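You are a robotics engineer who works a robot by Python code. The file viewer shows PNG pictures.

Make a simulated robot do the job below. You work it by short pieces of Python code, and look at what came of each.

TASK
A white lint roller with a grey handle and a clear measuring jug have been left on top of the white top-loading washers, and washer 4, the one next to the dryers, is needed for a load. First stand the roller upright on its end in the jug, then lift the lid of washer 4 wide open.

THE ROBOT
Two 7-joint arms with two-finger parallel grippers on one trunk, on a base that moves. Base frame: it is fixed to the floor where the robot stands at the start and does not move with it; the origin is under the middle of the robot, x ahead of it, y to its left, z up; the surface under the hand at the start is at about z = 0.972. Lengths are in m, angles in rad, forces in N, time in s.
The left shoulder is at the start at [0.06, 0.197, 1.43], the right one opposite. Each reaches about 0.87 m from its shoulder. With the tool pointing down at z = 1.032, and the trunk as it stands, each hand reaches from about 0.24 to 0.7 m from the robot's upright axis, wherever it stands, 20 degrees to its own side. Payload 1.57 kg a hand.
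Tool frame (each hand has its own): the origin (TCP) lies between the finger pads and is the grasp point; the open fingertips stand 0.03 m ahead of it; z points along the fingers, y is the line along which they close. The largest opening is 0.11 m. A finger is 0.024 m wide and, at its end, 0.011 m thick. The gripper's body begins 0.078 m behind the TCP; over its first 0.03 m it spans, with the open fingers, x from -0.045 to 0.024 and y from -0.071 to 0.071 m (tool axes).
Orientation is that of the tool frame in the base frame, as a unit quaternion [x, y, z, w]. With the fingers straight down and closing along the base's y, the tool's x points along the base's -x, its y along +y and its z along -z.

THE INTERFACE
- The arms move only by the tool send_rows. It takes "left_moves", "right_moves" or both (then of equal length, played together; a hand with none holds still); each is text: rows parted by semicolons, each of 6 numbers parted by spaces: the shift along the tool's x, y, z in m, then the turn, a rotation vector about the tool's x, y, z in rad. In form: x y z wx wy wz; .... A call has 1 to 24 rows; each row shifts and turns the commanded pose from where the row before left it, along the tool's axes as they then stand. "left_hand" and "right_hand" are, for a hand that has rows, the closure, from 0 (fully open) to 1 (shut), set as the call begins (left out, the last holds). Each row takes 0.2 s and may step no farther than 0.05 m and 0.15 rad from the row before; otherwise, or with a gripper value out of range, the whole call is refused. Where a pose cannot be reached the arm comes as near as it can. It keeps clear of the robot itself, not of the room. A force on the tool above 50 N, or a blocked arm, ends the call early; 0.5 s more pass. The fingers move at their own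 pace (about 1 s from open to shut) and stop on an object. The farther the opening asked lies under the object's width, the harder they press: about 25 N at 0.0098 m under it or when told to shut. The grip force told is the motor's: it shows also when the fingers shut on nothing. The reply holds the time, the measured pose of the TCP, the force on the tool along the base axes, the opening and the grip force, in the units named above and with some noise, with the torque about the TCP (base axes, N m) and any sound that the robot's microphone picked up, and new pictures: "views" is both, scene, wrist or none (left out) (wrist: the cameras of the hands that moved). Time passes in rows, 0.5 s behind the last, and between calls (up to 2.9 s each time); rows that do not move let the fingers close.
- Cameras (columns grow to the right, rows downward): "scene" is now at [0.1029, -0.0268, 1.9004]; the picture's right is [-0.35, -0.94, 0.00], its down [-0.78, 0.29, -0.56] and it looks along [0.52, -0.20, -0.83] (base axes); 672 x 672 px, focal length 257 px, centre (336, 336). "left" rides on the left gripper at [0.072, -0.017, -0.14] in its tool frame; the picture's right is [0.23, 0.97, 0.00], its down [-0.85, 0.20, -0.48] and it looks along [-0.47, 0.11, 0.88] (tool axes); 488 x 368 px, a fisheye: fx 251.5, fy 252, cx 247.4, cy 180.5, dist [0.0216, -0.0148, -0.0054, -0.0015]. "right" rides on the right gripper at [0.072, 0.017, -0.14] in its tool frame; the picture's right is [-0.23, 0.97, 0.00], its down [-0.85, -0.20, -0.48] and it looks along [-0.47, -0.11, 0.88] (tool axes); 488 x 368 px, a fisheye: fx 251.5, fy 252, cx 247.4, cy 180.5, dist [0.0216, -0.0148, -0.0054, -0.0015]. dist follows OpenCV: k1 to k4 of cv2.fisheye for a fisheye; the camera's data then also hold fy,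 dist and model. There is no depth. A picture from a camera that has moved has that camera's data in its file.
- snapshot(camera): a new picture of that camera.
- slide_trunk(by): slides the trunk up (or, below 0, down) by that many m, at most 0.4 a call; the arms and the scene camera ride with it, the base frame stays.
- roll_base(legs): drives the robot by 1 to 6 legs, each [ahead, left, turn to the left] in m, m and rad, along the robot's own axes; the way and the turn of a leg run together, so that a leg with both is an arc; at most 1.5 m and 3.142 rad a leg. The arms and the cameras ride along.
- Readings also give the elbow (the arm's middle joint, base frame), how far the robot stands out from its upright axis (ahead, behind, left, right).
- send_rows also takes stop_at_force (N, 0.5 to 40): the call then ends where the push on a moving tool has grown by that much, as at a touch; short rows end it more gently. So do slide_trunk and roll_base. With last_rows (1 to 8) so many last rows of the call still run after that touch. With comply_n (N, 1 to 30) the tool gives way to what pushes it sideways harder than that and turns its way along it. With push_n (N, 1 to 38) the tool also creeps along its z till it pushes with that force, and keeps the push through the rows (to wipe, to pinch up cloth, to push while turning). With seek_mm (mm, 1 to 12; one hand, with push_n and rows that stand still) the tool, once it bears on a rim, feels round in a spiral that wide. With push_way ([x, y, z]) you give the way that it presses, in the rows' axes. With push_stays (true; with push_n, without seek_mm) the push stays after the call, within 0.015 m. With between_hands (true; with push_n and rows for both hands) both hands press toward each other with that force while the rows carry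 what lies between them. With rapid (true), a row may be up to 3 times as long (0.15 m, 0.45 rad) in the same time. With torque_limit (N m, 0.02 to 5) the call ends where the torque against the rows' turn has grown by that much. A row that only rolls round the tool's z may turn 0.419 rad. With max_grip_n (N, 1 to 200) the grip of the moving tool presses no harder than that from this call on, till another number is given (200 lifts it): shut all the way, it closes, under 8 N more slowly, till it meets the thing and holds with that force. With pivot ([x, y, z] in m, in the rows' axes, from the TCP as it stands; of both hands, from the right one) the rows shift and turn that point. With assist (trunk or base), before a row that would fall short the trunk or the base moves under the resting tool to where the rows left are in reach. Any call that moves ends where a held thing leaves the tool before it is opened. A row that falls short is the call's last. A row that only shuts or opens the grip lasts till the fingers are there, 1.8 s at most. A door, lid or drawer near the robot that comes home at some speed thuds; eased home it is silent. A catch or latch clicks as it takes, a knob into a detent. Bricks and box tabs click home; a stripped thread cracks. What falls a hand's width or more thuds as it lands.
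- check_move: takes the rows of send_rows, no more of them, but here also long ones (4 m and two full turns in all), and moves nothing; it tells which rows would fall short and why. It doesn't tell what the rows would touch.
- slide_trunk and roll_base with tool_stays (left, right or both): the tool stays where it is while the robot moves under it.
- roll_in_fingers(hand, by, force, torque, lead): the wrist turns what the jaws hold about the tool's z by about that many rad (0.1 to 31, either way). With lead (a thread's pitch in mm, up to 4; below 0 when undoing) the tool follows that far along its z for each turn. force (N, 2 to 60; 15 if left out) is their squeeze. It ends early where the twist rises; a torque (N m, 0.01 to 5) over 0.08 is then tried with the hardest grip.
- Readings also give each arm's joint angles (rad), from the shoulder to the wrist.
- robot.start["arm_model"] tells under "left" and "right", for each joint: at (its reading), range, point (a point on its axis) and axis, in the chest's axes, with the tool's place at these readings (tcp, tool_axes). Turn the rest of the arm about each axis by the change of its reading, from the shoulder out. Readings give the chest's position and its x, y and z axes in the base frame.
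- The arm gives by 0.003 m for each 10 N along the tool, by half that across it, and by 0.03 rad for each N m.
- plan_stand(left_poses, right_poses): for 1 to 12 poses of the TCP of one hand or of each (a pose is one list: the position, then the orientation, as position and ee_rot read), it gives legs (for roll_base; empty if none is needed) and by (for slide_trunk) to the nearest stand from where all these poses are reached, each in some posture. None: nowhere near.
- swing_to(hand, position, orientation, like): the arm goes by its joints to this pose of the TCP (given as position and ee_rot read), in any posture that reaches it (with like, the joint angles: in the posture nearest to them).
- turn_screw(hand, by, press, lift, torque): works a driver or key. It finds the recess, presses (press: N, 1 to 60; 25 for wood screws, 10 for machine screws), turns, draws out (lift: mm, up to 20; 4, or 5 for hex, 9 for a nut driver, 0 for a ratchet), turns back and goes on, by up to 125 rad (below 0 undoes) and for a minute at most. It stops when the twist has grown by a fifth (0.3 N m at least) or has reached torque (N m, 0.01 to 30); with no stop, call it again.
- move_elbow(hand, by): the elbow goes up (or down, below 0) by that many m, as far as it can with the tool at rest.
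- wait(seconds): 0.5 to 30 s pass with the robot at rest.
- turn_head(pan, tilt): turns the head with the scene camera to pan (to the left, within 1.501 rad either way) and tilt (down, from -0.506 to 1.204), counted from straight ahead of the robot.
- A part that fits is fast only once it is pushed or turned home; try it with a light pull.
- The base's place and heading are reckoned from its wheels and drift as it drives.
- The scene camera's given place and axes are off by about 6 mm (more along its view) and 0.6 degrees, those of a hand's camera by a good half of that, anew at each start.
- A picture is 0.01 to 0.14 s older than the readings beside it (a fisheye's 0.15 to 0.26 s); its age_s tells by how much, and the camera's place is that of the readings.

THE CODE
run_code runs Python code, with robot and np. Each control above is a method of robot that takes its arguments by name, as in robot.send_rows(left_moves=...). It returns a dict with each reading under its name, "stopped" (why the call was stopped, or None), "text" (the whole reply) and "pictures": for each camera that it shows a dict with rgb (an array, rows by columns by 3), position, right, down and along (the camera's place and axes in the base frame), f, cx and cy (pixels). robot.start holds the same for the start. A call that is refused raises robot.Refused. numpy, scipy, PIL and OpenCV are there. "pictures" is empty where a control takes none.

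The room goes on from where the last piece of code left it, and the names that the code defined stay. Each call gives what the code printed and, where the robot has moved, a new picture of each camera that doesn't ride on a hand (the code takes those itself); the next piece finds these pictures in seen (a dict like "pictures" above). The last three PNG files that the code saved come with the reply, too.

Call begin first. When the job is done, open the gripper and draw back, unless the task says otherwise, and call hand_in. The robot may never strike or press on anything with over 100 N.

Request:
begin()

```text
The code runs in /workdir/runs/start0.
time: 0.0
left_position: [0.4459, 0.0708, 1.5426]
left_ee_rot: [0.0, 1.0, 0.0, -0.001]
left_force: [0.3, -0.5, 0.0]
left_torque: [-0.01, 0.02, -0.02]
left_gripper_width: 0.1099
left_grip_force: 0.0
left_joint angles: [-0.302, 0.201, 0.017, 1.286, -0.003, 1.653, 0.319]
left_elbow: [0.1481, 0.1673, 1.7255]
right_position: [0.3926, -0.2211, 1.4887]
right_ee_rot: [0.001, 1.0, 0.0, -0.001]
right_force: [0.8, 1.1, 0.1]
right_torque: [-0.03, 0.03, 0.01]
right_gripper_width: 0.1098
right_grip_force: 0.1
right_joint angles: [0.047, -0.051, -0.023, 1.766, -0.002, 1.426, -0.07]
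right_elbow: [0.0795, -0.1971, 1.7423]
trunk travel left (down, up): [-0.925, 0.065]
robot x, y, heading: [-0.0003, 0.0, 0.001]
stands out: [0.491, 0.333, 0.285, 0.309]
chest position: [0.0017, -0.0003, 1.4283]
chest axes: [[1.0, 0.0, -0.0016], [0.0, 1.0, 0.0005], [0.0016, -0.0005, 1.0]]
head pan, tilt: [-0.356, 0.976]
at 0 s; pictures: scene
```

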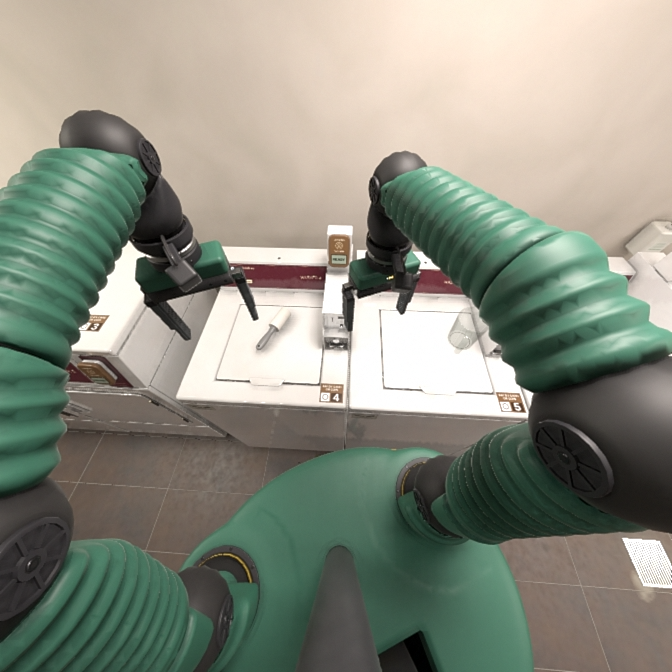

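```python
import numpy as np, cv2
from PIL import Image
s=robot.start
print(s.keys())
for k,v in s.items():
    if k not in ('pictures','text'): print(k,v)
p=s['pictures']['scene']
print({k:v for k,v in p.items() if k!='rgb'})
im=Image.fromarray(p['rgb']).crop((160,200,560,460)).resize((1600,1040),Image.LANCZOS); im.save('a.png')
for c in ('left','right'):
    r=robot.snapshot(camera=c)
    q=r['pictures'][c]
    print({k:v for k,v in q.items() if k!='rgb'})
    Image.fromarray(q['rgb']).resize((976,736),Image.LANCZOS).save(c+'.png')
```

```text
dict_keys(['stopped', 'text', 'time', 'left_position', 'left_ee_rot', 'left_force', 'left_torque', 'left_gripper_width', 'left_grip_force', 'left_joint angles', 'left_elbow', 'right_position', 'right_ee_rot', 'right_force', 'right_torque', 'right_gripper_width', 'right_grip_force', 'right_joint angles', 'right_elbow', 'trunk travel left (down, up)', 'robot x, y, heading', 'stands out', 'chest position', 'chest axes', 'head pan, tilt', 'pictures', 'arm_model'])
stopped None
time 0.0
left_position [0.4459, 0.0708, 1.5426]
left_ee_rot [0.0, 1.0, 0.0, -0.001]
left_force [0.3, -0.5, 0.0]
left_torque [-0.01, 0.02, -0.02]
left_gripper_width 0.1099
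left_grip_force 0.0
left_joint angles [-0.302, 0.201, 0.017, 1.286, -0.003, 1.653, 0.319]
left_elbow [0.1481, 0.1673, 1.7255]
right_position [0.3926, -0.2211, 1.4887]
right_ee_rot [0.001, 1.0, 0.0, -0.001]
right_force [0.8, 1.1, 0.1]
right_torque [-0.03, 0.03, 0.01]
right_gripper_width 0.1098
right_grip_force 0.1
right_joint angles [0.047, -0.051, -0.023, 1.766, -0.002, 1.426, -0.07]
right_elbow [0.0795, -0.1971, 1.7423]
trunk travel left (down, up) [-0.925, 0.065]
robot x, y, heading [-0.0003, 0.0, 0.001]
stands out [0.491, 0.333, 0.285, 0.309]
chest position [0.0017, -0.0003, 1.4283]
chest axes [[1.0, 0.0, -0.0016], [0.0, 1.0, 0.0005], [0.0016, -0.0005, 1.0]]
head pan, tilt [-0.356, 0.976]
arm_model {'left': {'at': [-0.30159, 0.20124, 0.0178, 1.28666, -0.00384, 1.65318, 0.3187], 'range': [[-2.25147, 2.25147], [-0.31416, 2.70526], [-2.56563, 2.56563], [0.03491, 2.56563], [-2.86234, 2.86234], [-2.00713, 2.00713], [-3.00197, 3.00197]], 'point': [[0.0578, 0.1978, -0.099], [0.0577, 0.1979, 0.001], [0.0753, 0.1924, 0.0923], [0.1495, 0.1686, 0.2984], [0.2403, 0.1388, 0.3421], [0.4394, 0.0731, 0.3599], [0.4396, 0.0731, 0.2899]], 'axis': [[-0.0016, 0.0005, 1.0], [0.297, 0.9549, 0.0], [-0.1892, 0.0589, -0.9802], [0.3136, 0.9495, -0.0035], [-0.9462, 0.3122, -0.0846], [0.3133, 0.9496, 0.0003], [-0.0023, 0.0005, 1.0]], 'slides': [False, False, False, False, False, False, False], 'tcp': [0.44, 0.073, 0.1169], 'tool_axes': [[-1.0, -0.0001, -0.0023], [-0.0001, 1.0, -0.0005], [0.0023, -0.0005, -1.0]]}, 'right': {'at': [0.04625, -0.05096, -0.02339, 1.76645, -0.0014, 1.42524, -0.06964], 'range': [[-2.25147, 2.25147], [-0.31416, 2.70526], [-2.56563, 2.56563], [0.03491, 2.56563], [-2.86234, 2.86234], [-2.00713, 2.00713], [-3.00197, 3.00197]], 'point': [[0.0578, -0.1966, -0.0988], [0.0577,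 -0.1965, 0.0012], [0.0528, -0.1963, 0.0942], [0.0767, -0.1981, 0.3132], [0.1795, -0.2053, 0.3342], [0.3872, -0.2198, 0.3042], [0.3874, -0.2198, 0.2342]], 'axis': [[0.0016, -0.0005, -1.0], [0.0463, 0.9989, -0.0004], [-0.0525, 0.0028, 0.9986], [0.0696, 0.9976, 0.0008], [0.9874, -0.0688, -0.1426], [0.0694, 0.9976, -0.0005], [0.0023, -0.0007, -1.0]], 'slides': [False, False, False, False, False, False, False], 'tcp': [0.3878, -0.2199, 0.0612], 'tool_axes': [[-1.0, -0.0001, -0.0023], [-0.0001, 1.0, -0.0007], [0.0023, -0.0007, -1.0]]}}
{'position': array([ 0.1029, -0.0268,  1.9004]), 'right': array([-3.488e-01, -9.372e-01,  1.000e-04]), 'down': array([-0.7772,  0.2891, -0.5589]), 'along': array([ 0.5237, -0.195 , -0.8293]), 'f': 256.7, 'cx': 336.0, 'cy': 336.0, 'age_s': 0.047}
{'position': array([0.3752, 0.055 , 1.6842]), 'right': array([-2.267e-01,  9.739e-01,  4.000e-04]), 'down': array([0.8558, 0.1991, 0.4776]), 'along': array([ 0.465 ,  0.1086, -0.8786]), 'f': 251.5, 'cx': 247.4, 'cy': 180.5, 'fy': 252.0, 'dist': array([ 0.0216, -0.0148, -0.0054, -0.0015]), 'model': 'fisheye', 'age_s': 0.246}
{'position': array([ 0.3221, -0.2056,  1.6288]), 'right': array([ 2.278e-01,  9.737e-01, -6.000e-04]), 'down': array([ 0.8553, -0.1999,  0.4779]), 'along': array([ 0.4653, -0.1093, -0.8784]), 'f': 251.5, 'cx': 247.4, 'cy': 180.5, 'fy': 252.0, 'dist': array([ 0.0216, -0.0148, -0.0054, -0.0015]), 'model': 'fisheye', 'age_s': 0.213}
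at 0 s; pictures: a.png, left.png, right.png
```

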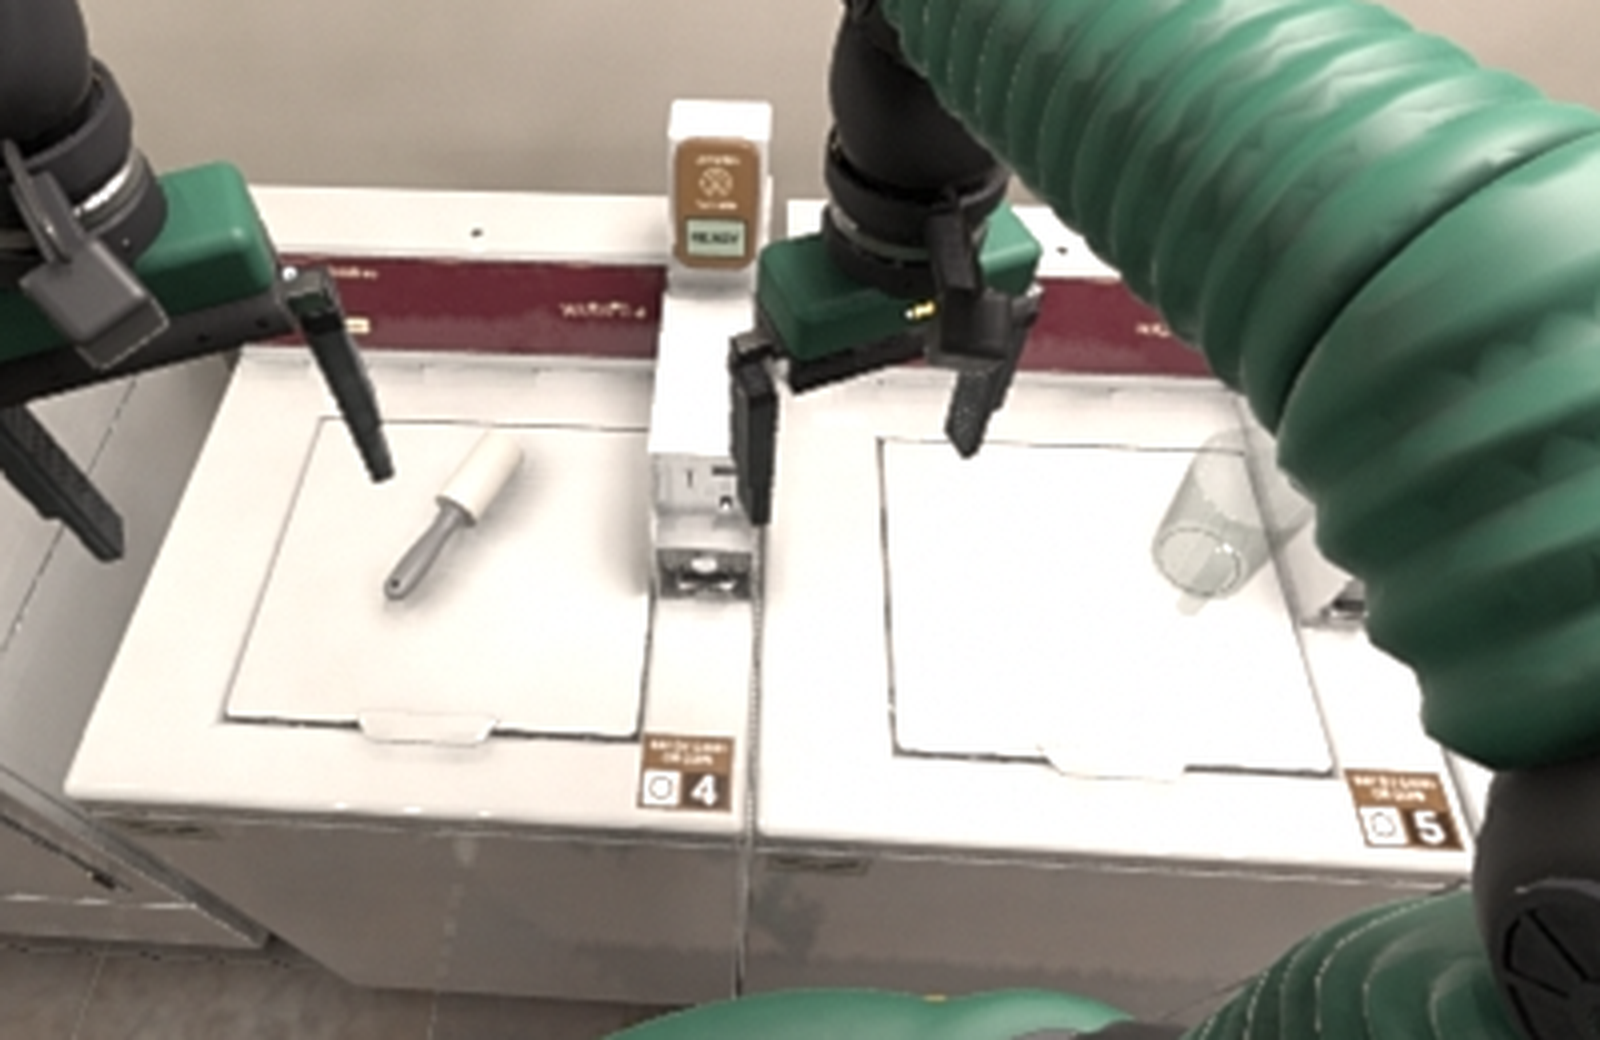

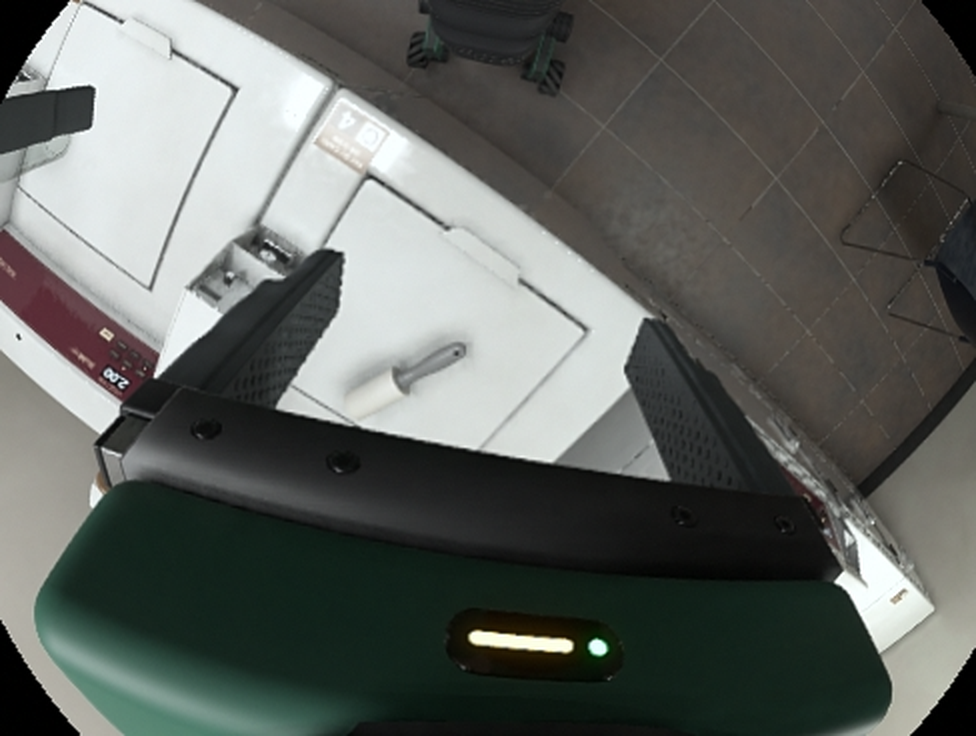

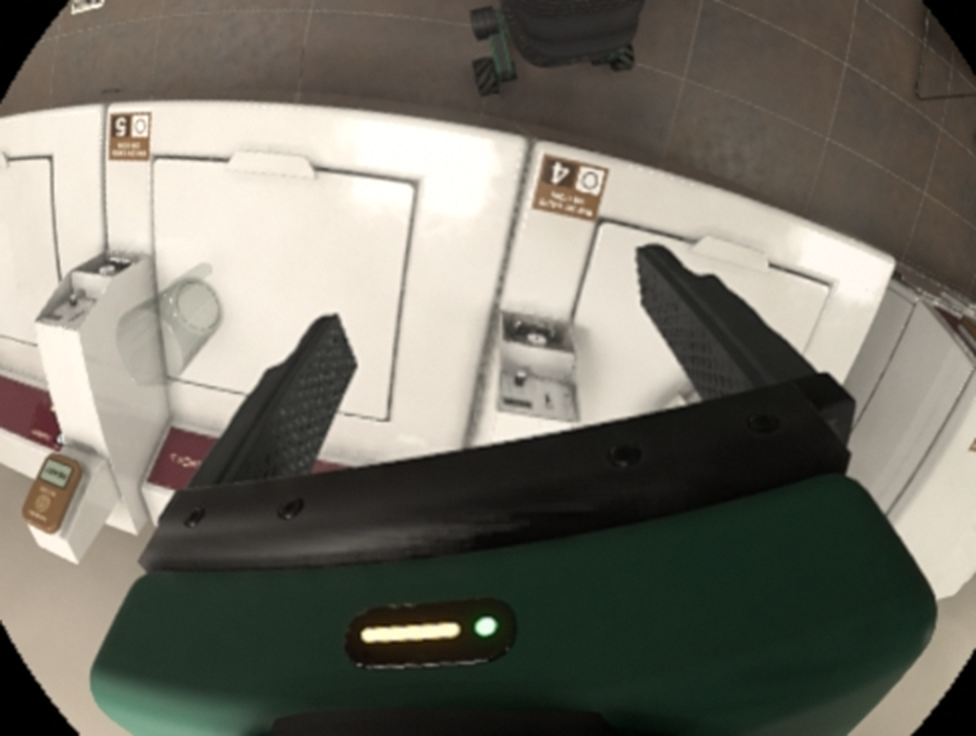

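```python
from scipy.spatial.transform import Rotation as Rot
from PIL import ImageDraw
def ray(p,u,v):
    if p.get('model')=='fisheye':
        x=(u-p['cx'])/p['f']; y=(v-p['cy'])/p['fy']
        td=np.hypot(x,y); k=p['dist']; t=td
        for _ in range(20):
            t=td/(1+k[0]*t**2+k[1]*t**4+k[2]*t**6+k[3]*t**8)
        if td<1e-9: d=np.array([0,0,1.])
        else: d=np.array([x/td*np.sin(t),y/td*np.sin(t),np.cos(t)])
    else:
        d=np.array([(u-p['cx'])/p['f'],(v-p['cy'])/p['f'],1.])
    w=d[0]*np.array(p['right'])+d[1]*np.array(p['down'])+d[2]*np.array(p['along'])
    return np.array(p['position']),w/np.linalg.norm(w)
def onz(p,u,v,z):
    o,d=ray(p,u,v); return o+d*(z-o[2])/d[2]
def proj(p,X):
    d=np.array(X)-np.array(p['position'])
    c=np.array([d@np.array(p['right']),d@np.array(p['down']),d@np.array(p['along'])])
    if p.get('model')=='fisheye':
        r=np.hypot(c[0],c[1]); t=np.arctan2(r,c[2]); k=p['dist']
        td=t*(1+k[0]*t**2+k[1]*t**4+k[2]*t**6+k[3]*t**8)
        return np.array([p['cx']+p['f']*td*c[0]/r,p['cy']+p['fy']*td*c[1]/r])
    return np.array([p['cx']+p['f']*c[0]/c[2],p['cy']+p['f']*c[1]/c[2]])
def tri(obs):
    A=np.zeros((3,3));b=np.zeros(3);rs=[]
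    for p,u,v in obs:
        o,d=ray(p,u,v);M=np.eye(3)-np.outer(d,d);A+=M;b+=M@o;rs.append((o,M))
    X=np.linalg.solve(A,b)
    return X,[round(float(np.linalg.norm(M@(X-o))),4) for o,M in rs]
def crop(p,box,sc,name,grid=20):
    im=Image.fromarray(p['rgb']).crop(box); im=im.resize((int(im.width*sc),int(im.height*sc)),Image.BICUBIC)
    d=ImageDraw.Draw(im)
    if grid:
        for u in range((box[0]//grid+1)*grid,box[2],grid):
            x=(u+.5-box[0])*sc; d.line([(x,0),(x,8)],fill=(255,0,0)); d.text((x+2,8),str(u),fill=(255,0,0))
        for v in range((box[1]//grid+1)*grid,box[3],grid):
            y=(v+.5-box[1])*sc; d.line([(0,y),(8,y)],fill=(255,0,0)); d.text((10,y-4),str(v),fill=(255,0,0))
    im.save(name); return im
np.set_printoptions(precision=4,suppress=True)
S0=robot.start['pictures']['scene']
L0=robot.snapshot(camera='left')['pictures']['left']; R0=robot.snapshot(camera='right')['pictures']['right']
def sc0(x,y): return (S0,160+x/4-.5,200+y/4-.5)
def l0(x,y): return (L0,x/2-.5,y/2-.5)
def r0(x,y): return (R0,x/2-.5,y/2-.5)
print('lid4 FL',tri([sc0(224,718),l0(588,329),r0(830,284)]))
print('lid4 FR',tri([sc0(640,740),l0(369,176),r0(598,221)]))
print('lid5 FL',tri([sc0(896,752),l0(238,88),r0(417,182)]))
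print('lid5 FR',tri([sc0(1336,774),r0(153,157)]))
print('lid5 BL',tri([sc0(880,438),l0(150,289),r0(389,420)]))
print('handle end',tri([sc0(394,590),l0(462,350)]))
print('roll end',tri([sc0(505,445),l0(347,408)]))
print('jug bottom',tri([sc0(1198,560),r0(193,306)]))
for n,xy in dict(FL=(224,718),FR=(640,740),BL=(321,418),tabL=(365,740),tabR=(487,744),wFL=(68,790),wFR=(745,828),w5=(1470,870)).items():
    print(n,onz(*sc0(*xy),0.972))
```

```text
lid4 FL (array([0.6627, 0.2709, 0.9658]), [0.004, 0.0023, 0.0053])
lid4 FR (array([ 0.5008, -0.1045,  0.9616]), [0.0039, 0.0033, 0.0049])
lid5 FL (array([ 0.3944, -0.3254,  0.9791]), [0.0067, 0.0051, 0.0066])
lid5 FR (array([ 0.2285, -0.67  ,  1.0223]), [0.0056, 0.0056])
lid5 BL (array([ 0.7434, -0.4801,  0.9788]), [0.011, 0.0027, 0.0112])
handle end (array([0.7259, 0.0821, 1.0075]), [0.0022, 0.0022])
roll end (array([ 0.8391, -0.0721,  1.0511]), [0.0027, 0.0027])
jug bottom (array([ 0.4407, -0.6499,  1.0798]), [0.0037, 0.0037])
FL [0.6634 0.2683 0.972 ]
FR [ 0.4994 -0.1064  0.972 ]
BL [1.0212 0.1203 0.972 ]
tabL [0.5922 0.1429 0.972 ]
tabR [0.547  0.0333 0.972 ]
wFL [0.6391 0.4132 0.972 ]
wFR [ 0.3835 -0.1696  0.972 ]
w5 [ 0.1204 -0.7664  0.972 ]
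at 0 s; pictures: none, as the robot has not moved
```

```python
r=robot.turn_head(pan=1.2,tilt=0.8); Image.fromarray(r['pictures']['scene']['rgb']).save('hl.png')
r=robot.turn_head(pan=-1.4,tilt=0.8); Image.fromarray(r['pictures']['scene']['rgb']).save('hr.png')
r=robot.turn_head(pan=-0.41,tilt=0.9)
print(r['text'])
```

```text
time: 6.4
left_position: [0.4457, 0.0708, 1.5423]
left_ee_rot: [0.0, 1.0, 0.001, -0.001]
left_force: [-0.3, 0.1, 0.1]
left_torque: [0.0, -0.01, -0.01]
left_gripper_width: 0.1099
left_grip_force: 0.1
left_joint angles: [-0.302, 0.201, 0.017, 1.288, -0.003, 1.653, 0.319]
left_elbow: [0.1481, 0.1673, 1.7255]
right_position: [0.3928, -0.2209, 1.4888]
right_ee_rot: [0.001, 1.0, 0.0, -0.001]
right_force: [0.5, 0.2, 0.4]
right_torque: [0.01, -0.02, 0.01]
right_gripper_width: 0.1098
right_grip_force: 0.1
right_joint angles: [0.045, -0.049, -0.023, 1.765, -0.002, 1.428, -0.07]
right_elbow: [0.0795, -0.1971, 1.7423]
trunk travel left (down, up): [-0.925, 0.065]
robot x, y, heading: [-0.0003, 0.0, 0.001]
stands out: [0.491, 0.333, 0.285, 0.309]
chest position: [0.0016, -0.0003, 1.4283]
chest axes: [[1.0, 0.0, -0.0016], [0.0, 1.0, 0.0005], [0.0016, -0.0005, 1.0]]
head pan, tilt: [-0.41, 0.902]
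at 6 s; pictures: scene, hl.png, hr.png
```

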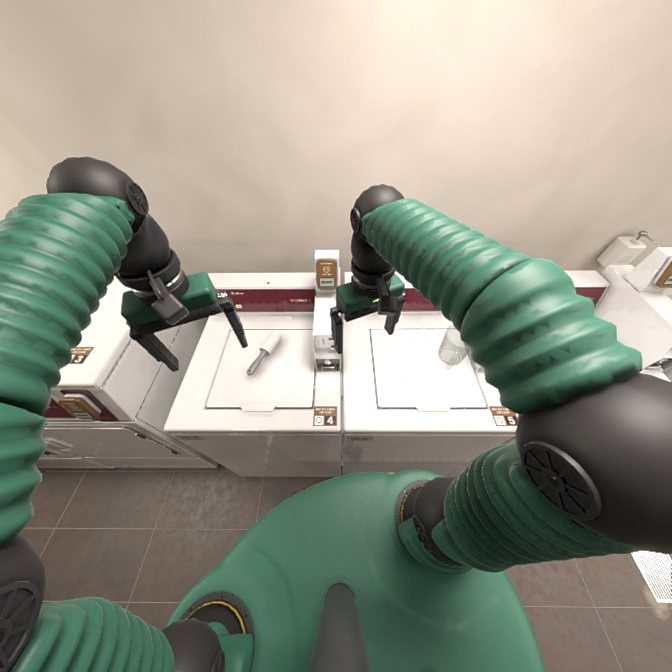

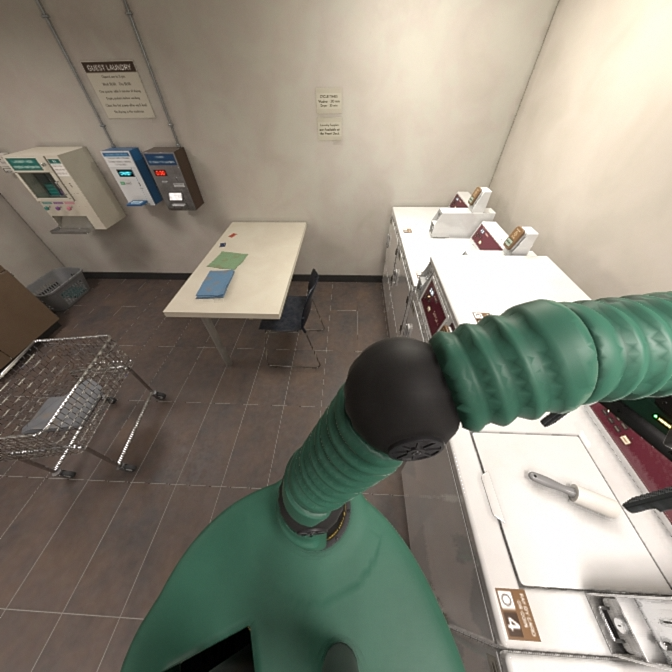

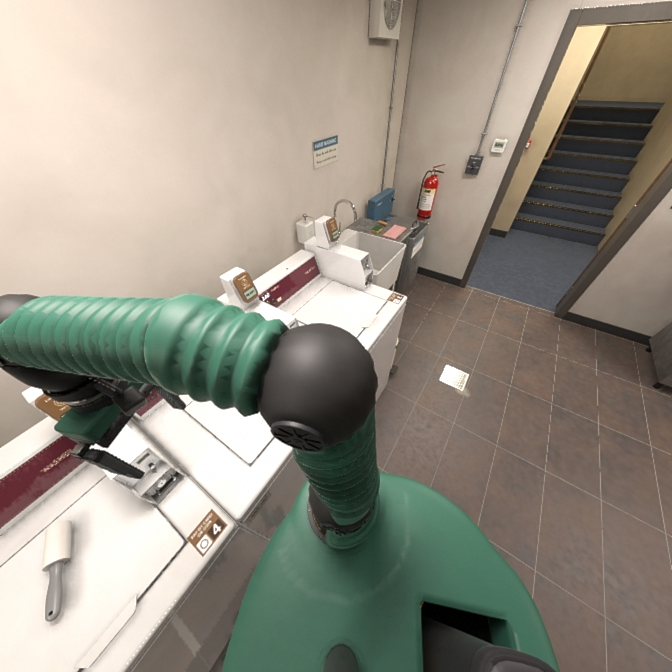

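```python
print(onz(*r0(487,94),0.06),onz(*r0(622,70),0.06),onz(*l0(548,96),0.06),onz(*l0(415,68),0.06))
print(onz(*r0(474,70),0.06),onz(*l0(564,70),0.06))
S1=seen['scene']
a=-0.412
def W(X):
    X=np.array(X); return np.array([np.cos(a)*X[0]+np.sin(a)*X[1],-np.sin(a)*X[0]+np.cos(a)*X[1],X[2]])
for n,xy in dict(FL=(224,718),FR=(640,740),BL=(321,418),tabL=(365,740),tabR=(487,744),wFL=(68,790),wFR=(745,828),w5=(1470,870)).items():
    print(n,W(onz(*sc0(*xy),0.972)))
X,e=tri([sc0(652,455),r0(579,420)]);print('coin box top front left',X,W(X),e)
X,e=tri([sc0(660,596),r0(571,322)]);print('coin box bottom front left',X,W(X),e)
crop(S1,(180,230,520,450),4,'a.png')
```

```text
[ 0.2687 -0.2207  0.06  ] [0.2716 0.1936 0.06  ] [0.2924 0.2013 0.06  ] [ 0.2934 -0.2179  0.06  ]
[ 0.1875 -0.2408  0.06  ] [0.1982 0.2288 0.06  ]
FL [0.5005 0.5115 0.972 ]
FR [0.5002 0.1025 0.972 ]
BL [0.8875 0.5192 0.972 ]
tabL [0.4854 0.368  0.972 ]
tabR [0.4879 0.2495 0.972 ]
wFL [0.4202 0.6346 0.972 ]
wFR [ 0.4193 -0.0019  0.972 ]
w5 [ 0.4172 -0.6541  0.972 ]
coin box top front left [ 0.6664 -0.1874  1.1703] [0.6857 0.0952 1.1703] [0.0067, 0.0067]
coin box bottom front left [ 0.6064 -0.1689  1.0332] [0.6233 0.088  1.0332] [0.0041, 0.0041]
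at 6 s; pictures: a.png
```

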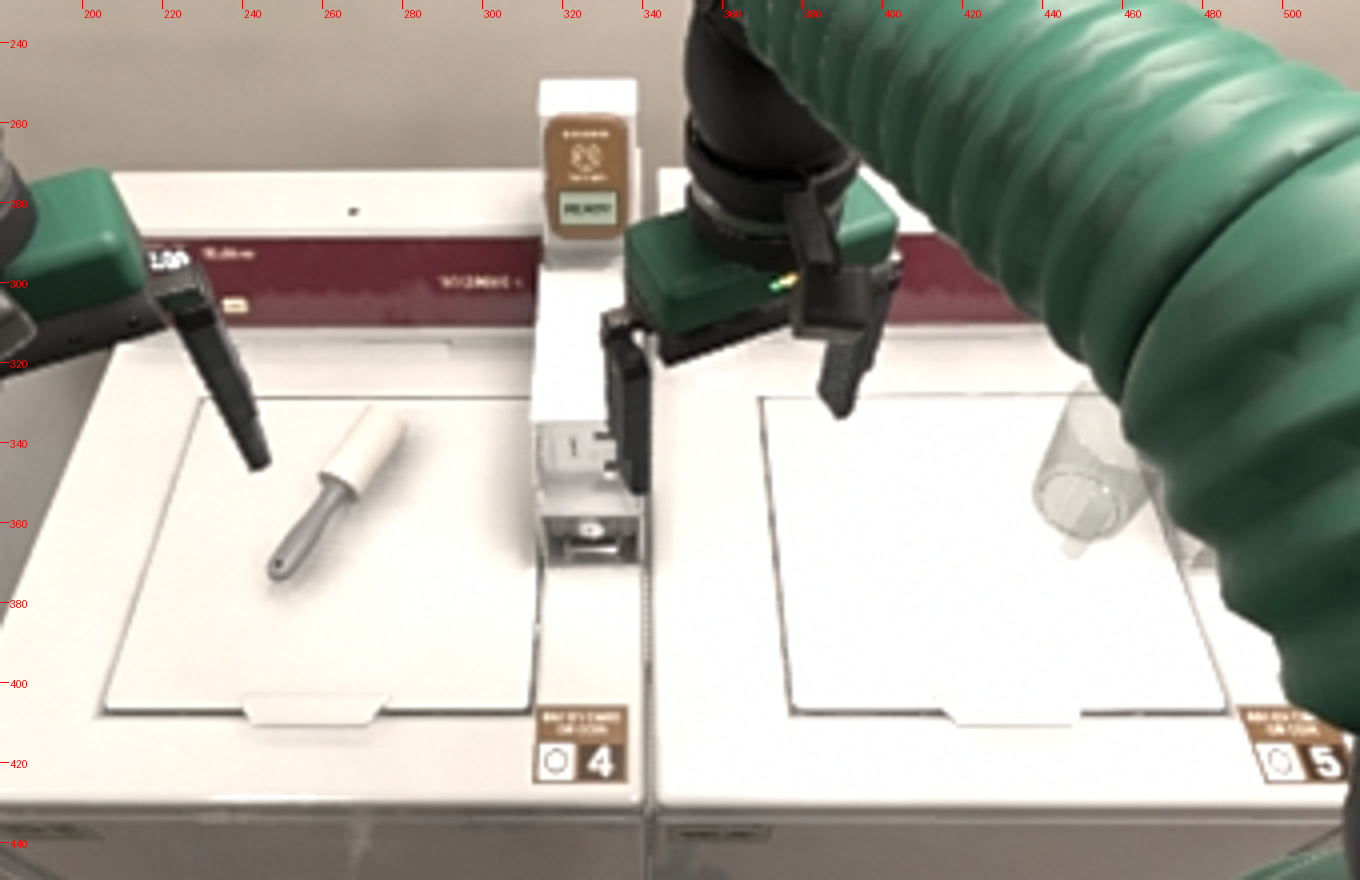

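```python
r=robot.roll_base(legs=[[-0.03,0.0,0],[0,0,-0.412]])
print(r['text'])
last=r
Rw=Rot.from_euler('z',a).as_matrix()
def B(X): return Rw@np.array(X,float)
def pose(h,r=None):
    r=r or last
    return np.array(r[h+'_position']),Rot.from_quat(r[h+'_ee_rot'])
def ori(zw,xw):
    z=np.array(zw,float);z/=np.linalg.norm(z);x=np.array(xw,float);x-=z*(x@z);x/=np.linalg.norm(x)
    return Rot.from_matrix(Rw@np.column_stack([x,np.cross(z,x),z]))
def mkrows(p0,R0_,p1,R1,step=0.03,astep=0.1,n=None):
    rv=(R0_.inv()*R1).as_rotvec()
    if n is None: n=max(1,int(np.ceil(max(np.linalg.norm(p1-p0)/step,np.linalg.norm(rv)/astep))))
    rows=[]
    for i in range(n):
        Ri=R0_*Rot.from_rotvec(rv*i/n)
        rows.append(np.r_[Ri.inv().apply((p1-p0)/n),rv/n])
    return rows
def txt(rows): return '; '.join(' '.join('%.5f'%x for x in r) for r in rows)
def st(h,r=None):
    r=r or last
    p,R=pose(h,r); M=Rw.T@R.as_matrix()
    print(h,'t',r['time'],'W',W(p),'z',M[:,2].round(3),'x',M[:,0].round(3),'F',W(r[h+'_force']).round(1),'T',W(r[h+'_torque']).round(2),'w',r[h+'_gripper_width'],r[h+'_grip_force'],'q',r[h+'_joint angles'],'elb',W(r[h+'_elbow']).round(2),'stop',r['stopped'])
    ex=[l for l in r['text'].split('\n') if not l.startswith(('time','left_','right_','trunk travel','robot x','stands out','chest ','head pan'))]
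    if ex: print('   ',ex)
def go(h,pw=None,R=None,step=0.03,astep=0.1,hand=None,quiet=False,**kw):
    global last
    p0,R0_=pose(h)
    p1=p0 if pw is None else B(pw); R1=R0_ if R is None else R
    rows=mkrows(p0,R0_,p1,R1,step,astep)
    for i in range(0,len(rows),24):
        args={h+'_moves':txt(rows[i:i+24])}
        if hand is not None: args[h+'_hand']=hand
        last=robot.send_rows(**args,**kw)
        if last['stopped']: break
    if not quiet: st(h)
    return last
def chk(h,wps):
    p0,R0_=pose(h);rows=[]
    for pw,R in wps:
        rows+=mkrows(p0,R0_,B(pw),R,0.15,0.5);p0,R0_=B(pw),R
    return robot.check_move(**{h+'_moves':txt(rows)})['text']
def snap(c):
    return robot.snapshot(camera=c)['pictures'][c]
def show(p,name,sc=2.5,rot=False):
    return crop(p,(0,0,p['rgb'].shape[1],p['rgb'].shape[0]),sc,name)
st('left');st('right')
```

```text
time: 9.1
left_position: [0.4061, -0.1132, 1.5427]
left_ee_rot: [0.203, 0.979, 0.001, -0.002]
left_force: [0.0, -0.2, 0.1]
left_torque: [0.02, 0.03, 0.02]
left_gripper_width: 0.1099
left_grip_force: 0.0
left_joint angles: [-0.302, 0.201, 0.017, 1.288, -0.003, 1.653, 0.319]
left_elbow: [0.1756, 0.097, 1.728]
right_position: [0.2404, -0.3638, 1.4872]
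right_ee_rot: [0.203, 0.979, 0.001, -0.001]
right_force: [0.4, -0.1, -0.4]
right_torque: [0.01, -0.02, 0.01]
right_gripper_width: 0.1098
right_grip_force: 0.0
right_joint angles: [0.045, -0.049, -0.023, 1.765, 0.0, 1.428, -0.07]
right_elbow: [-0.036, -0.2149, 1.7431]
trunk travel left (down, up): [-0.925, 0.065]
robot x, y, heading: [-0.0325, -0.0002, -0.41]
stands out: [0.494, 0.33, 0.296, 0.308]
chest position: [-0.0291, -0.0046, 1.4282]
chest axes: [[0.9169, -0.3991, -0.003], [0.3991, 0.9169, 0.002], [0.002, -0.003, 1.0]]
head pan, tilt: [-0.41, 0.902]
left t 9.1 W [0.4174 0.0589 1.5427] z [-0.004  0.001 -1.   ] x [-1.    -0.003  0.004] F [ 0.1 -0.2  0.1] T [0.01 0.04 0.02] w 0.1099 0.0 q [-0.302, 0.201, 0.017, 1.288, -0.003, 1.653, 0.319] elb [0.12 0.16 1.73] stop None
right t 9.1 W [ 0.366  -0.2371  1.4872] z [-0.002  0.002 -1.   ] x [-1.    -0.003  0.002] F [ 0.4  0.1 -0.4] T [ 0.02 -0.01  0.01] w 0.1098 0.0 q [0.045, -0.049, -0.023, 1.765, 0.0, 1.428, -0.07] elb [ 0.05 -0.21  1.74] stop None
at 9 s; pictures: scene
```

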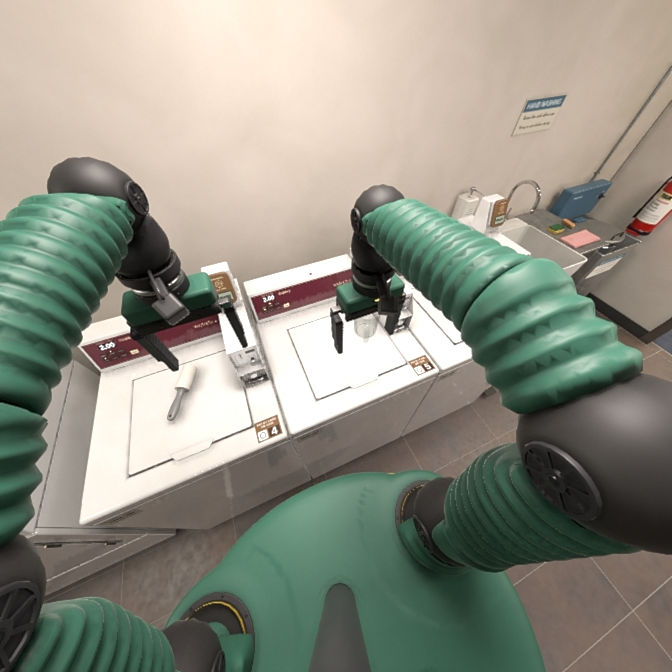

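```python
last=robot.turn_head(pan=0,tilt=0.9)
Rr=ori((0.5,-0.1,-0.87),(-1,0,0))
print(chk('right',[((0.62,-0.42,1.33),Rr)]))
go('right',(0.62,-0.42,1.33),Rr)
R1=snap('right'); show(R1,'right.png')
Rl=ori((0.45,0.15,-0.87),(-1,0,0))
print(chk('left',[((0.62,0.27,1.33),Rl)]))
go('left',(0.62,0.27,1.33),Rl)
L1=snap('left'); show(L1,'left.png')
```

```text
every row is in reach
right t 14.1 W [ 0.6162 -0.4198  1.3323] z [ 0.492 -0.102 -0.865] x [-0.871 -0.055 -0.489] F [0.4 0.4 0. ] T [ 0.02 -0.01 -0.01] w 0.1098 0.0 q [0.356, 0.614, -0.035, 1.463, 0.206, 0.553, -0.555] elb [ 0.22 -0.28  1.66] stop None
    ["right joints allow a turn about the tool's z of: [4.014, -3.142]"]
every row is in reach
left t 17.7 W [0.6206 0.2713 1.3309] z [ 0.455  0.152 -0.878] x [-0.891  0.078 -0.448] F [-0.3  0.1 -0.1] T [-0.04 -0.01 -0.01] w 0.1099 0.0 q [0.03, 0.552, -0.105, 1.56, -0.091, 0.543, -0.084] elb [0.23 0.19 1.68] stop None
    ["left joints allow a turn about the tool's z of: [3.491, -3.665]"]
at 18 s; pictures: scene, right.png, left.png
```

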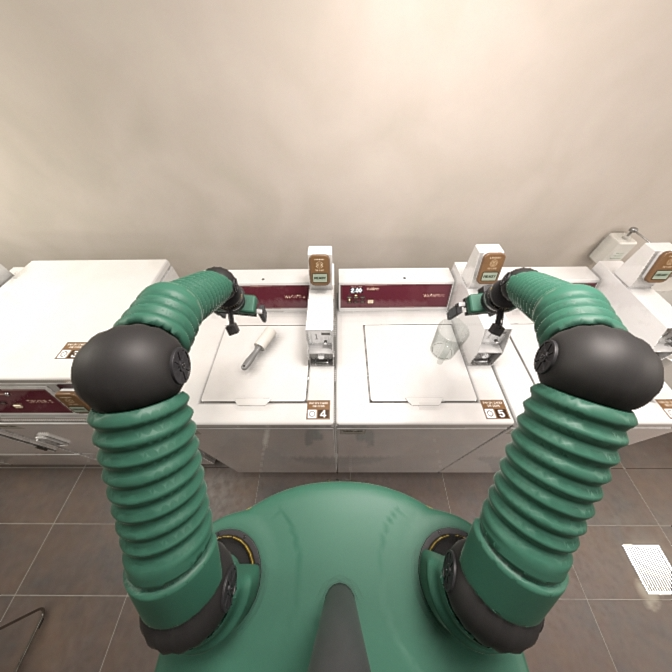

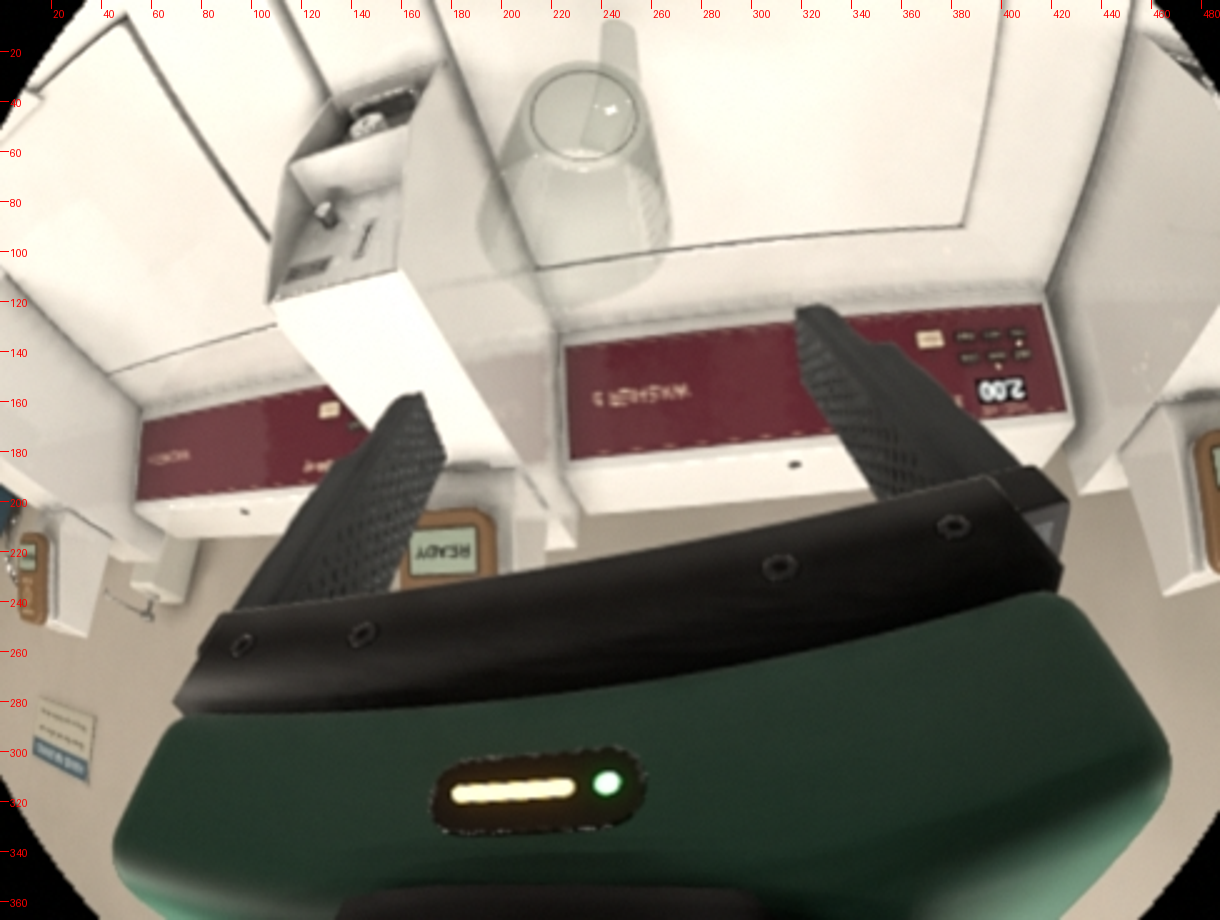

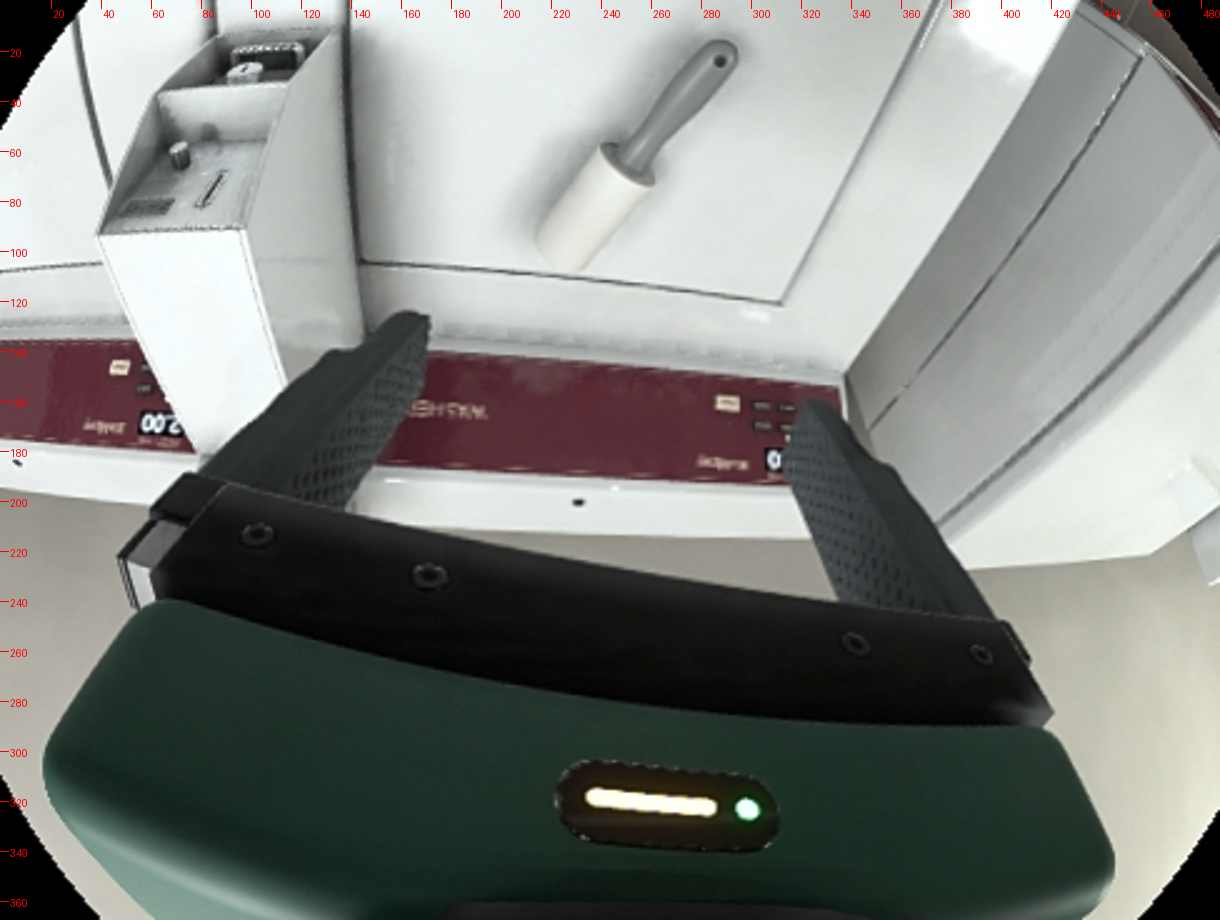

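```python
S2=seen['scene']
print('jug bot',W(onz(R1,232.5,45,0.977)),W(onz(R1,211,45,0.977)),W(onz(R1,254,45,0.977)))
print('hole',W(onz(L1,287.5,24,0.995)),'collar',W(onz(L1,250,65,0.997)),'end',W(onz(L1,222,104,0.997)))
print('lid BL',W(onz(L1,311.5,120.5,0.972)),W(onz(L1,144,104,0.972)))
Rr=ori((0.55,-0.45,-0.7),(-0.5,0.4,-0.7))
print(chk('right',[((0.63,-0.36,1.17),Rr)]))
go('right',(0.63,-0.36,1.17),Rr)
R2=snap('right'); show(R2,'right.png')
Rl=ori((0.2,0.0,-0.98),(-1,0,0))
print(chk('left',[((0.70,0.32,1.17),Rl)]))
go('left',(0.70,0.32,1.17),Rl)
L2=snap('left'); show(L2,'left.png')
```

```text
jug bot [ 0.7092 -0.4665  0.977 ] [ 0.6996 -0.5061  0.977 ] [ 0.7174 -0.4269  0.977 ]
hole [0.6383 0.3687 0.995 ] collar [0.7346 0.3226 0.997 ] end [0.8389 0.2834 0.997 ]
lid BL [0.8751 0.5137 0.972 ] [0.875  0.1059 0.972 ]
every row is in reach
right t 20.4 W [ 0.6326 -0.3631  1.1715] z [ 0.553 -0.448 -0.703] x [-0.548  0.44  -0.712] F [ 0.4  0.3 -0.8] T [-0.03 -0.03 -0.04] w 0.1098 0.0 q [-0.349, 1.052, -0.62, 1.649, 0.609, -0.063, 0.23] elb [ 0.31 -0.13  1.56] stop None
    ["right joints allow a turn about the tool's z of: [5.061, -3.491]"]
left hand would fall short: row 2 (row 2: the arm is stretched; short by 0.008 m and 0.017 rad; no clear posture reaches the last pose from here; it does with the base 0.1 m ahead and 0.0 to the left; it does with the tool turned by [-0.105, -0.244, 0.0] rad about the base axes; with assist the robot looks for a place from which the rows are in reach)
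left t 22.5 W [0.6956 0.3179 1.1746] z [ 0.214  0.008 -0.977] x [-0.977  0.002 -0.214] F [-0.2  0.5 -0.1] T [-0.02 -0.01  0.01] w 0.1099 0.0 q [0.211, 1.421, 0.016, 0.347, 0.023, 1.159, -0.222] elb [0.34 0.25 1.44] stop None
    ['left hand out of reach, approached as far as the arm can: row 7 (row 7: the arm is stretched; short by 0.007 m and 0.017 rad)', "left joints allow a turn about the tool's z of: [2.793, -3.316]"]
at 23 s; pictures: scene, right.png, left.png
```

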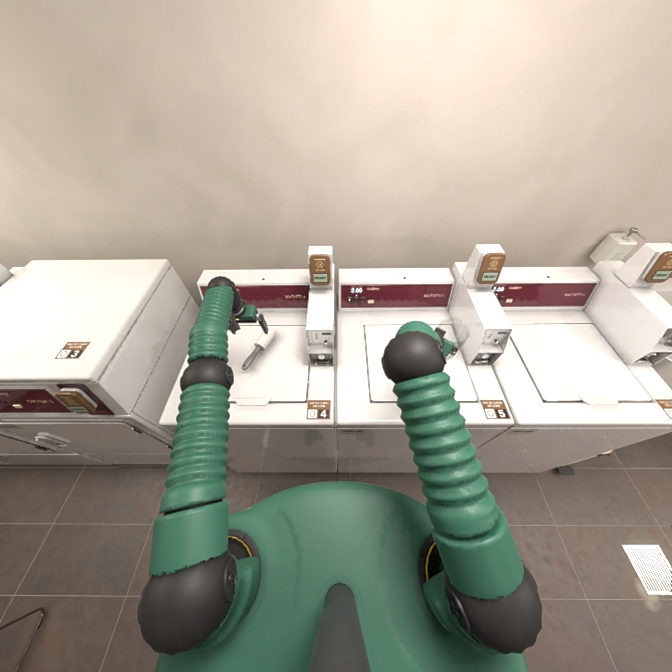

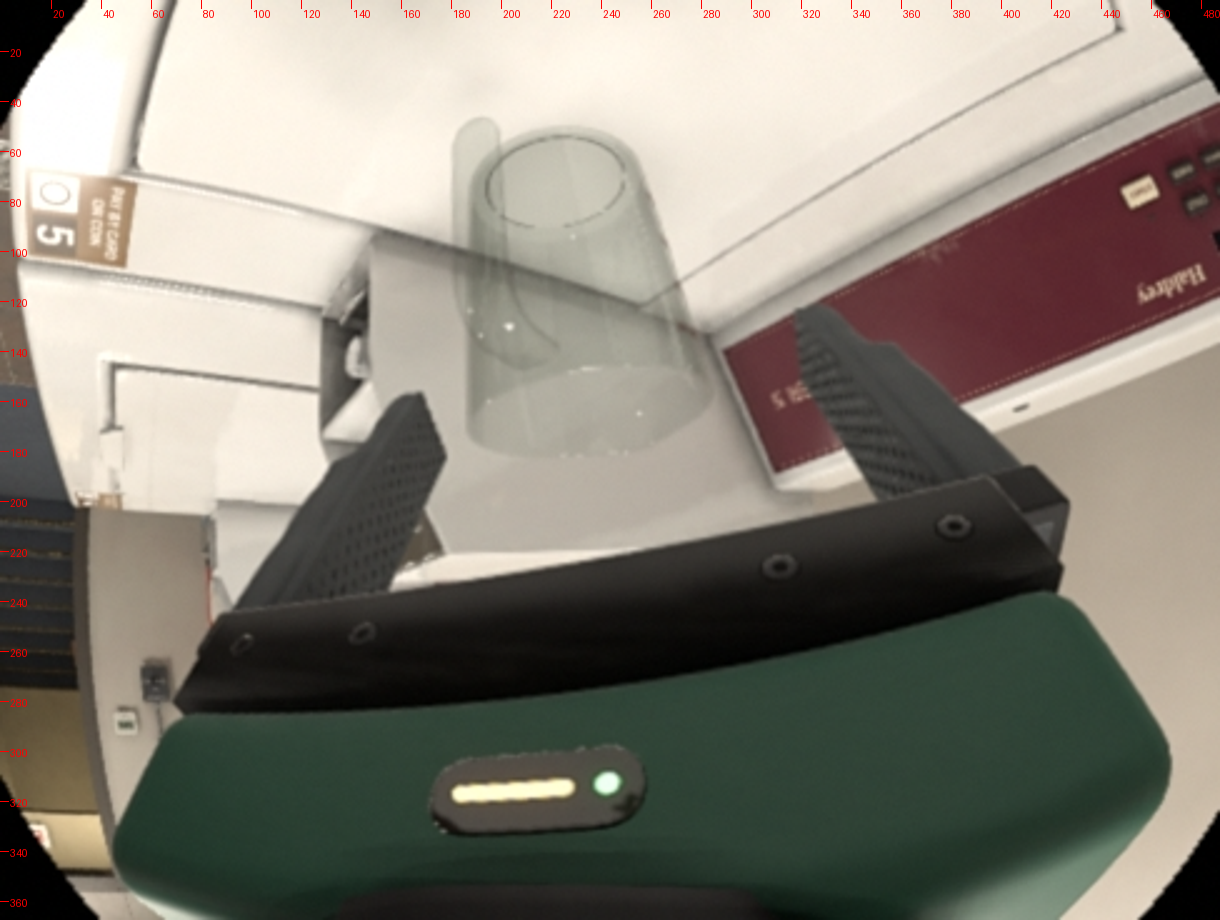

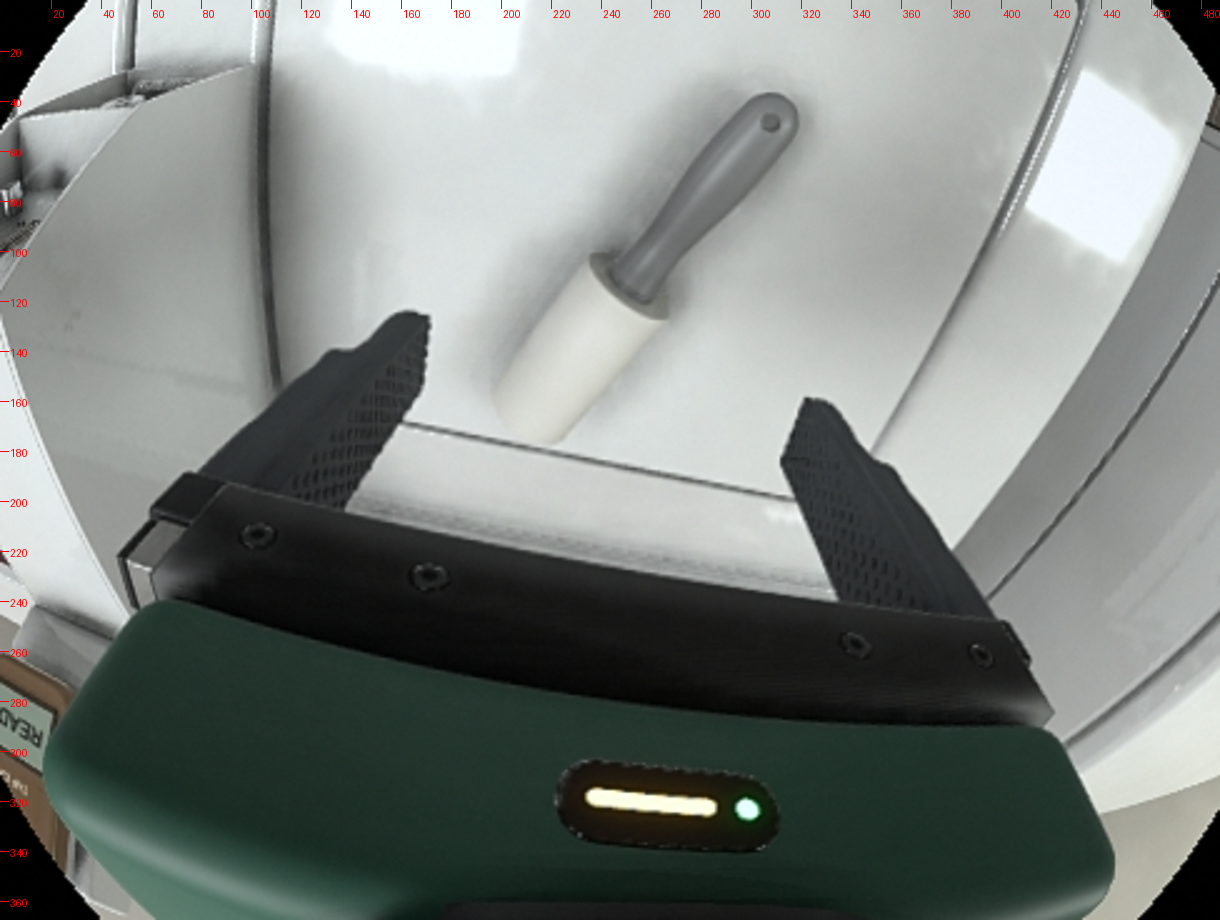

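```python
from scipy.optimize import least_squares
def px(p,x,y,s=2.5): return (p,x/s-.5,y/s-.5)
def circ_fit(obs,x0):
    th=np.linspace(0,2*np.pi,720)
    def res(x):
        out=[]
        for p,u,v in obs:
            o,d=ray(p,u,v); X=W(o+d*(x[2]-o[2])/d[2])
            out.append((np.hypot(X[0]-x[0],X[1]-x[1])-x[3])*abs(d[2]))
        return out
    s=least_squares(res,x0); return s.x,np.abs(s.fun).max()
bot=[px(R1,*q) for q in [(530,117),(584,70),(636,110),(590,159),(545,84),(622,145)]]+[px(R2,*q) for q in [(486,188),(565,137),(625,175),(545,227),(510,150),(600,212)]]
print('floor',circ_fit(bot,[.71,-.46,.977,.04]))
rim=[px(R1,*q) for q in [(479,235),(672,225),(520,290),(640,285),(520,165),(640,170)]]+[px(R2,*q) for q in [(468,432),(540,456),(620,452),(600,367),(530,380),(690,420)]]
print('rim',circ_fit(rim,[.71,-.46,1.12,.05]))
for n,o in dict(hole=[px(L1,720,61),px(L2,770,122)],cl=[px(L1,601,148),px(L2,591,260)],cr=[px(L1,654,183),px(L2,668,315)],
  boxtop=[px(R1,403,270),px(R2,445,555)],lid5BL=[px(R1,964,226),px(R2,1122,30)],lid5BR=[px(R1,537,268),px(R2,641,305)]).items():
    X,e=tri(o);print(n,W(X),e)
for n,q in dict(tip=(787,97),hl=(700,155),hr=(742,198),nl=(632,245),nr=(664,278),el=(495,400),er=(560,440),cl=(591,260),cr=(668,315)).items():
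    print(n,W(onz(*px(L2,*q),0.997)))
```

```text
floor (array([ 0.7164, -0.4676,  0.9703,  0.0404]), np.float64(0.0022988226198276114))
rim (array([ 0.718 , -0.4669,  1.1165,  0.0589]), np.float64(0.0015462455214623977))
hole [0.6384 0.3693 0.9937] [0.0003, 0.0003]
cl [0.74   0.3044 0.9698] [0.0014, 0.0014]
cr [0.7628 0.3536 0.973 ] [0.0002, 0.0002]
boxtop [ 0.6813 -0.5535  1.164 ] [0.0, 0.0]
lid5BL [ 0.8608 -0.1425  0.9787] [0.0011, 0.0011]
lid5BR [ 0.8675 -0.5496  0.9659] [0.0013, 0.0013]
tip [0.6238 0.3728 0.997 ]
hl [0.6629 0.3419 0.997 ]
hr [0.6782 0.3675 0.997 ]
nl [0.7163 0.3217 0.997 ]
nr [0.7302 0.3419 0.997 ]
el [0.8299 0.2646 0.997 ]
er [0.8507 0.3078 0.997 ]
cl [0.7293 0.3034 0.997 ]
cr [0.7507 0.3496 0.997 ]
at 23 s; pictures: none, as the robot has not moved
```

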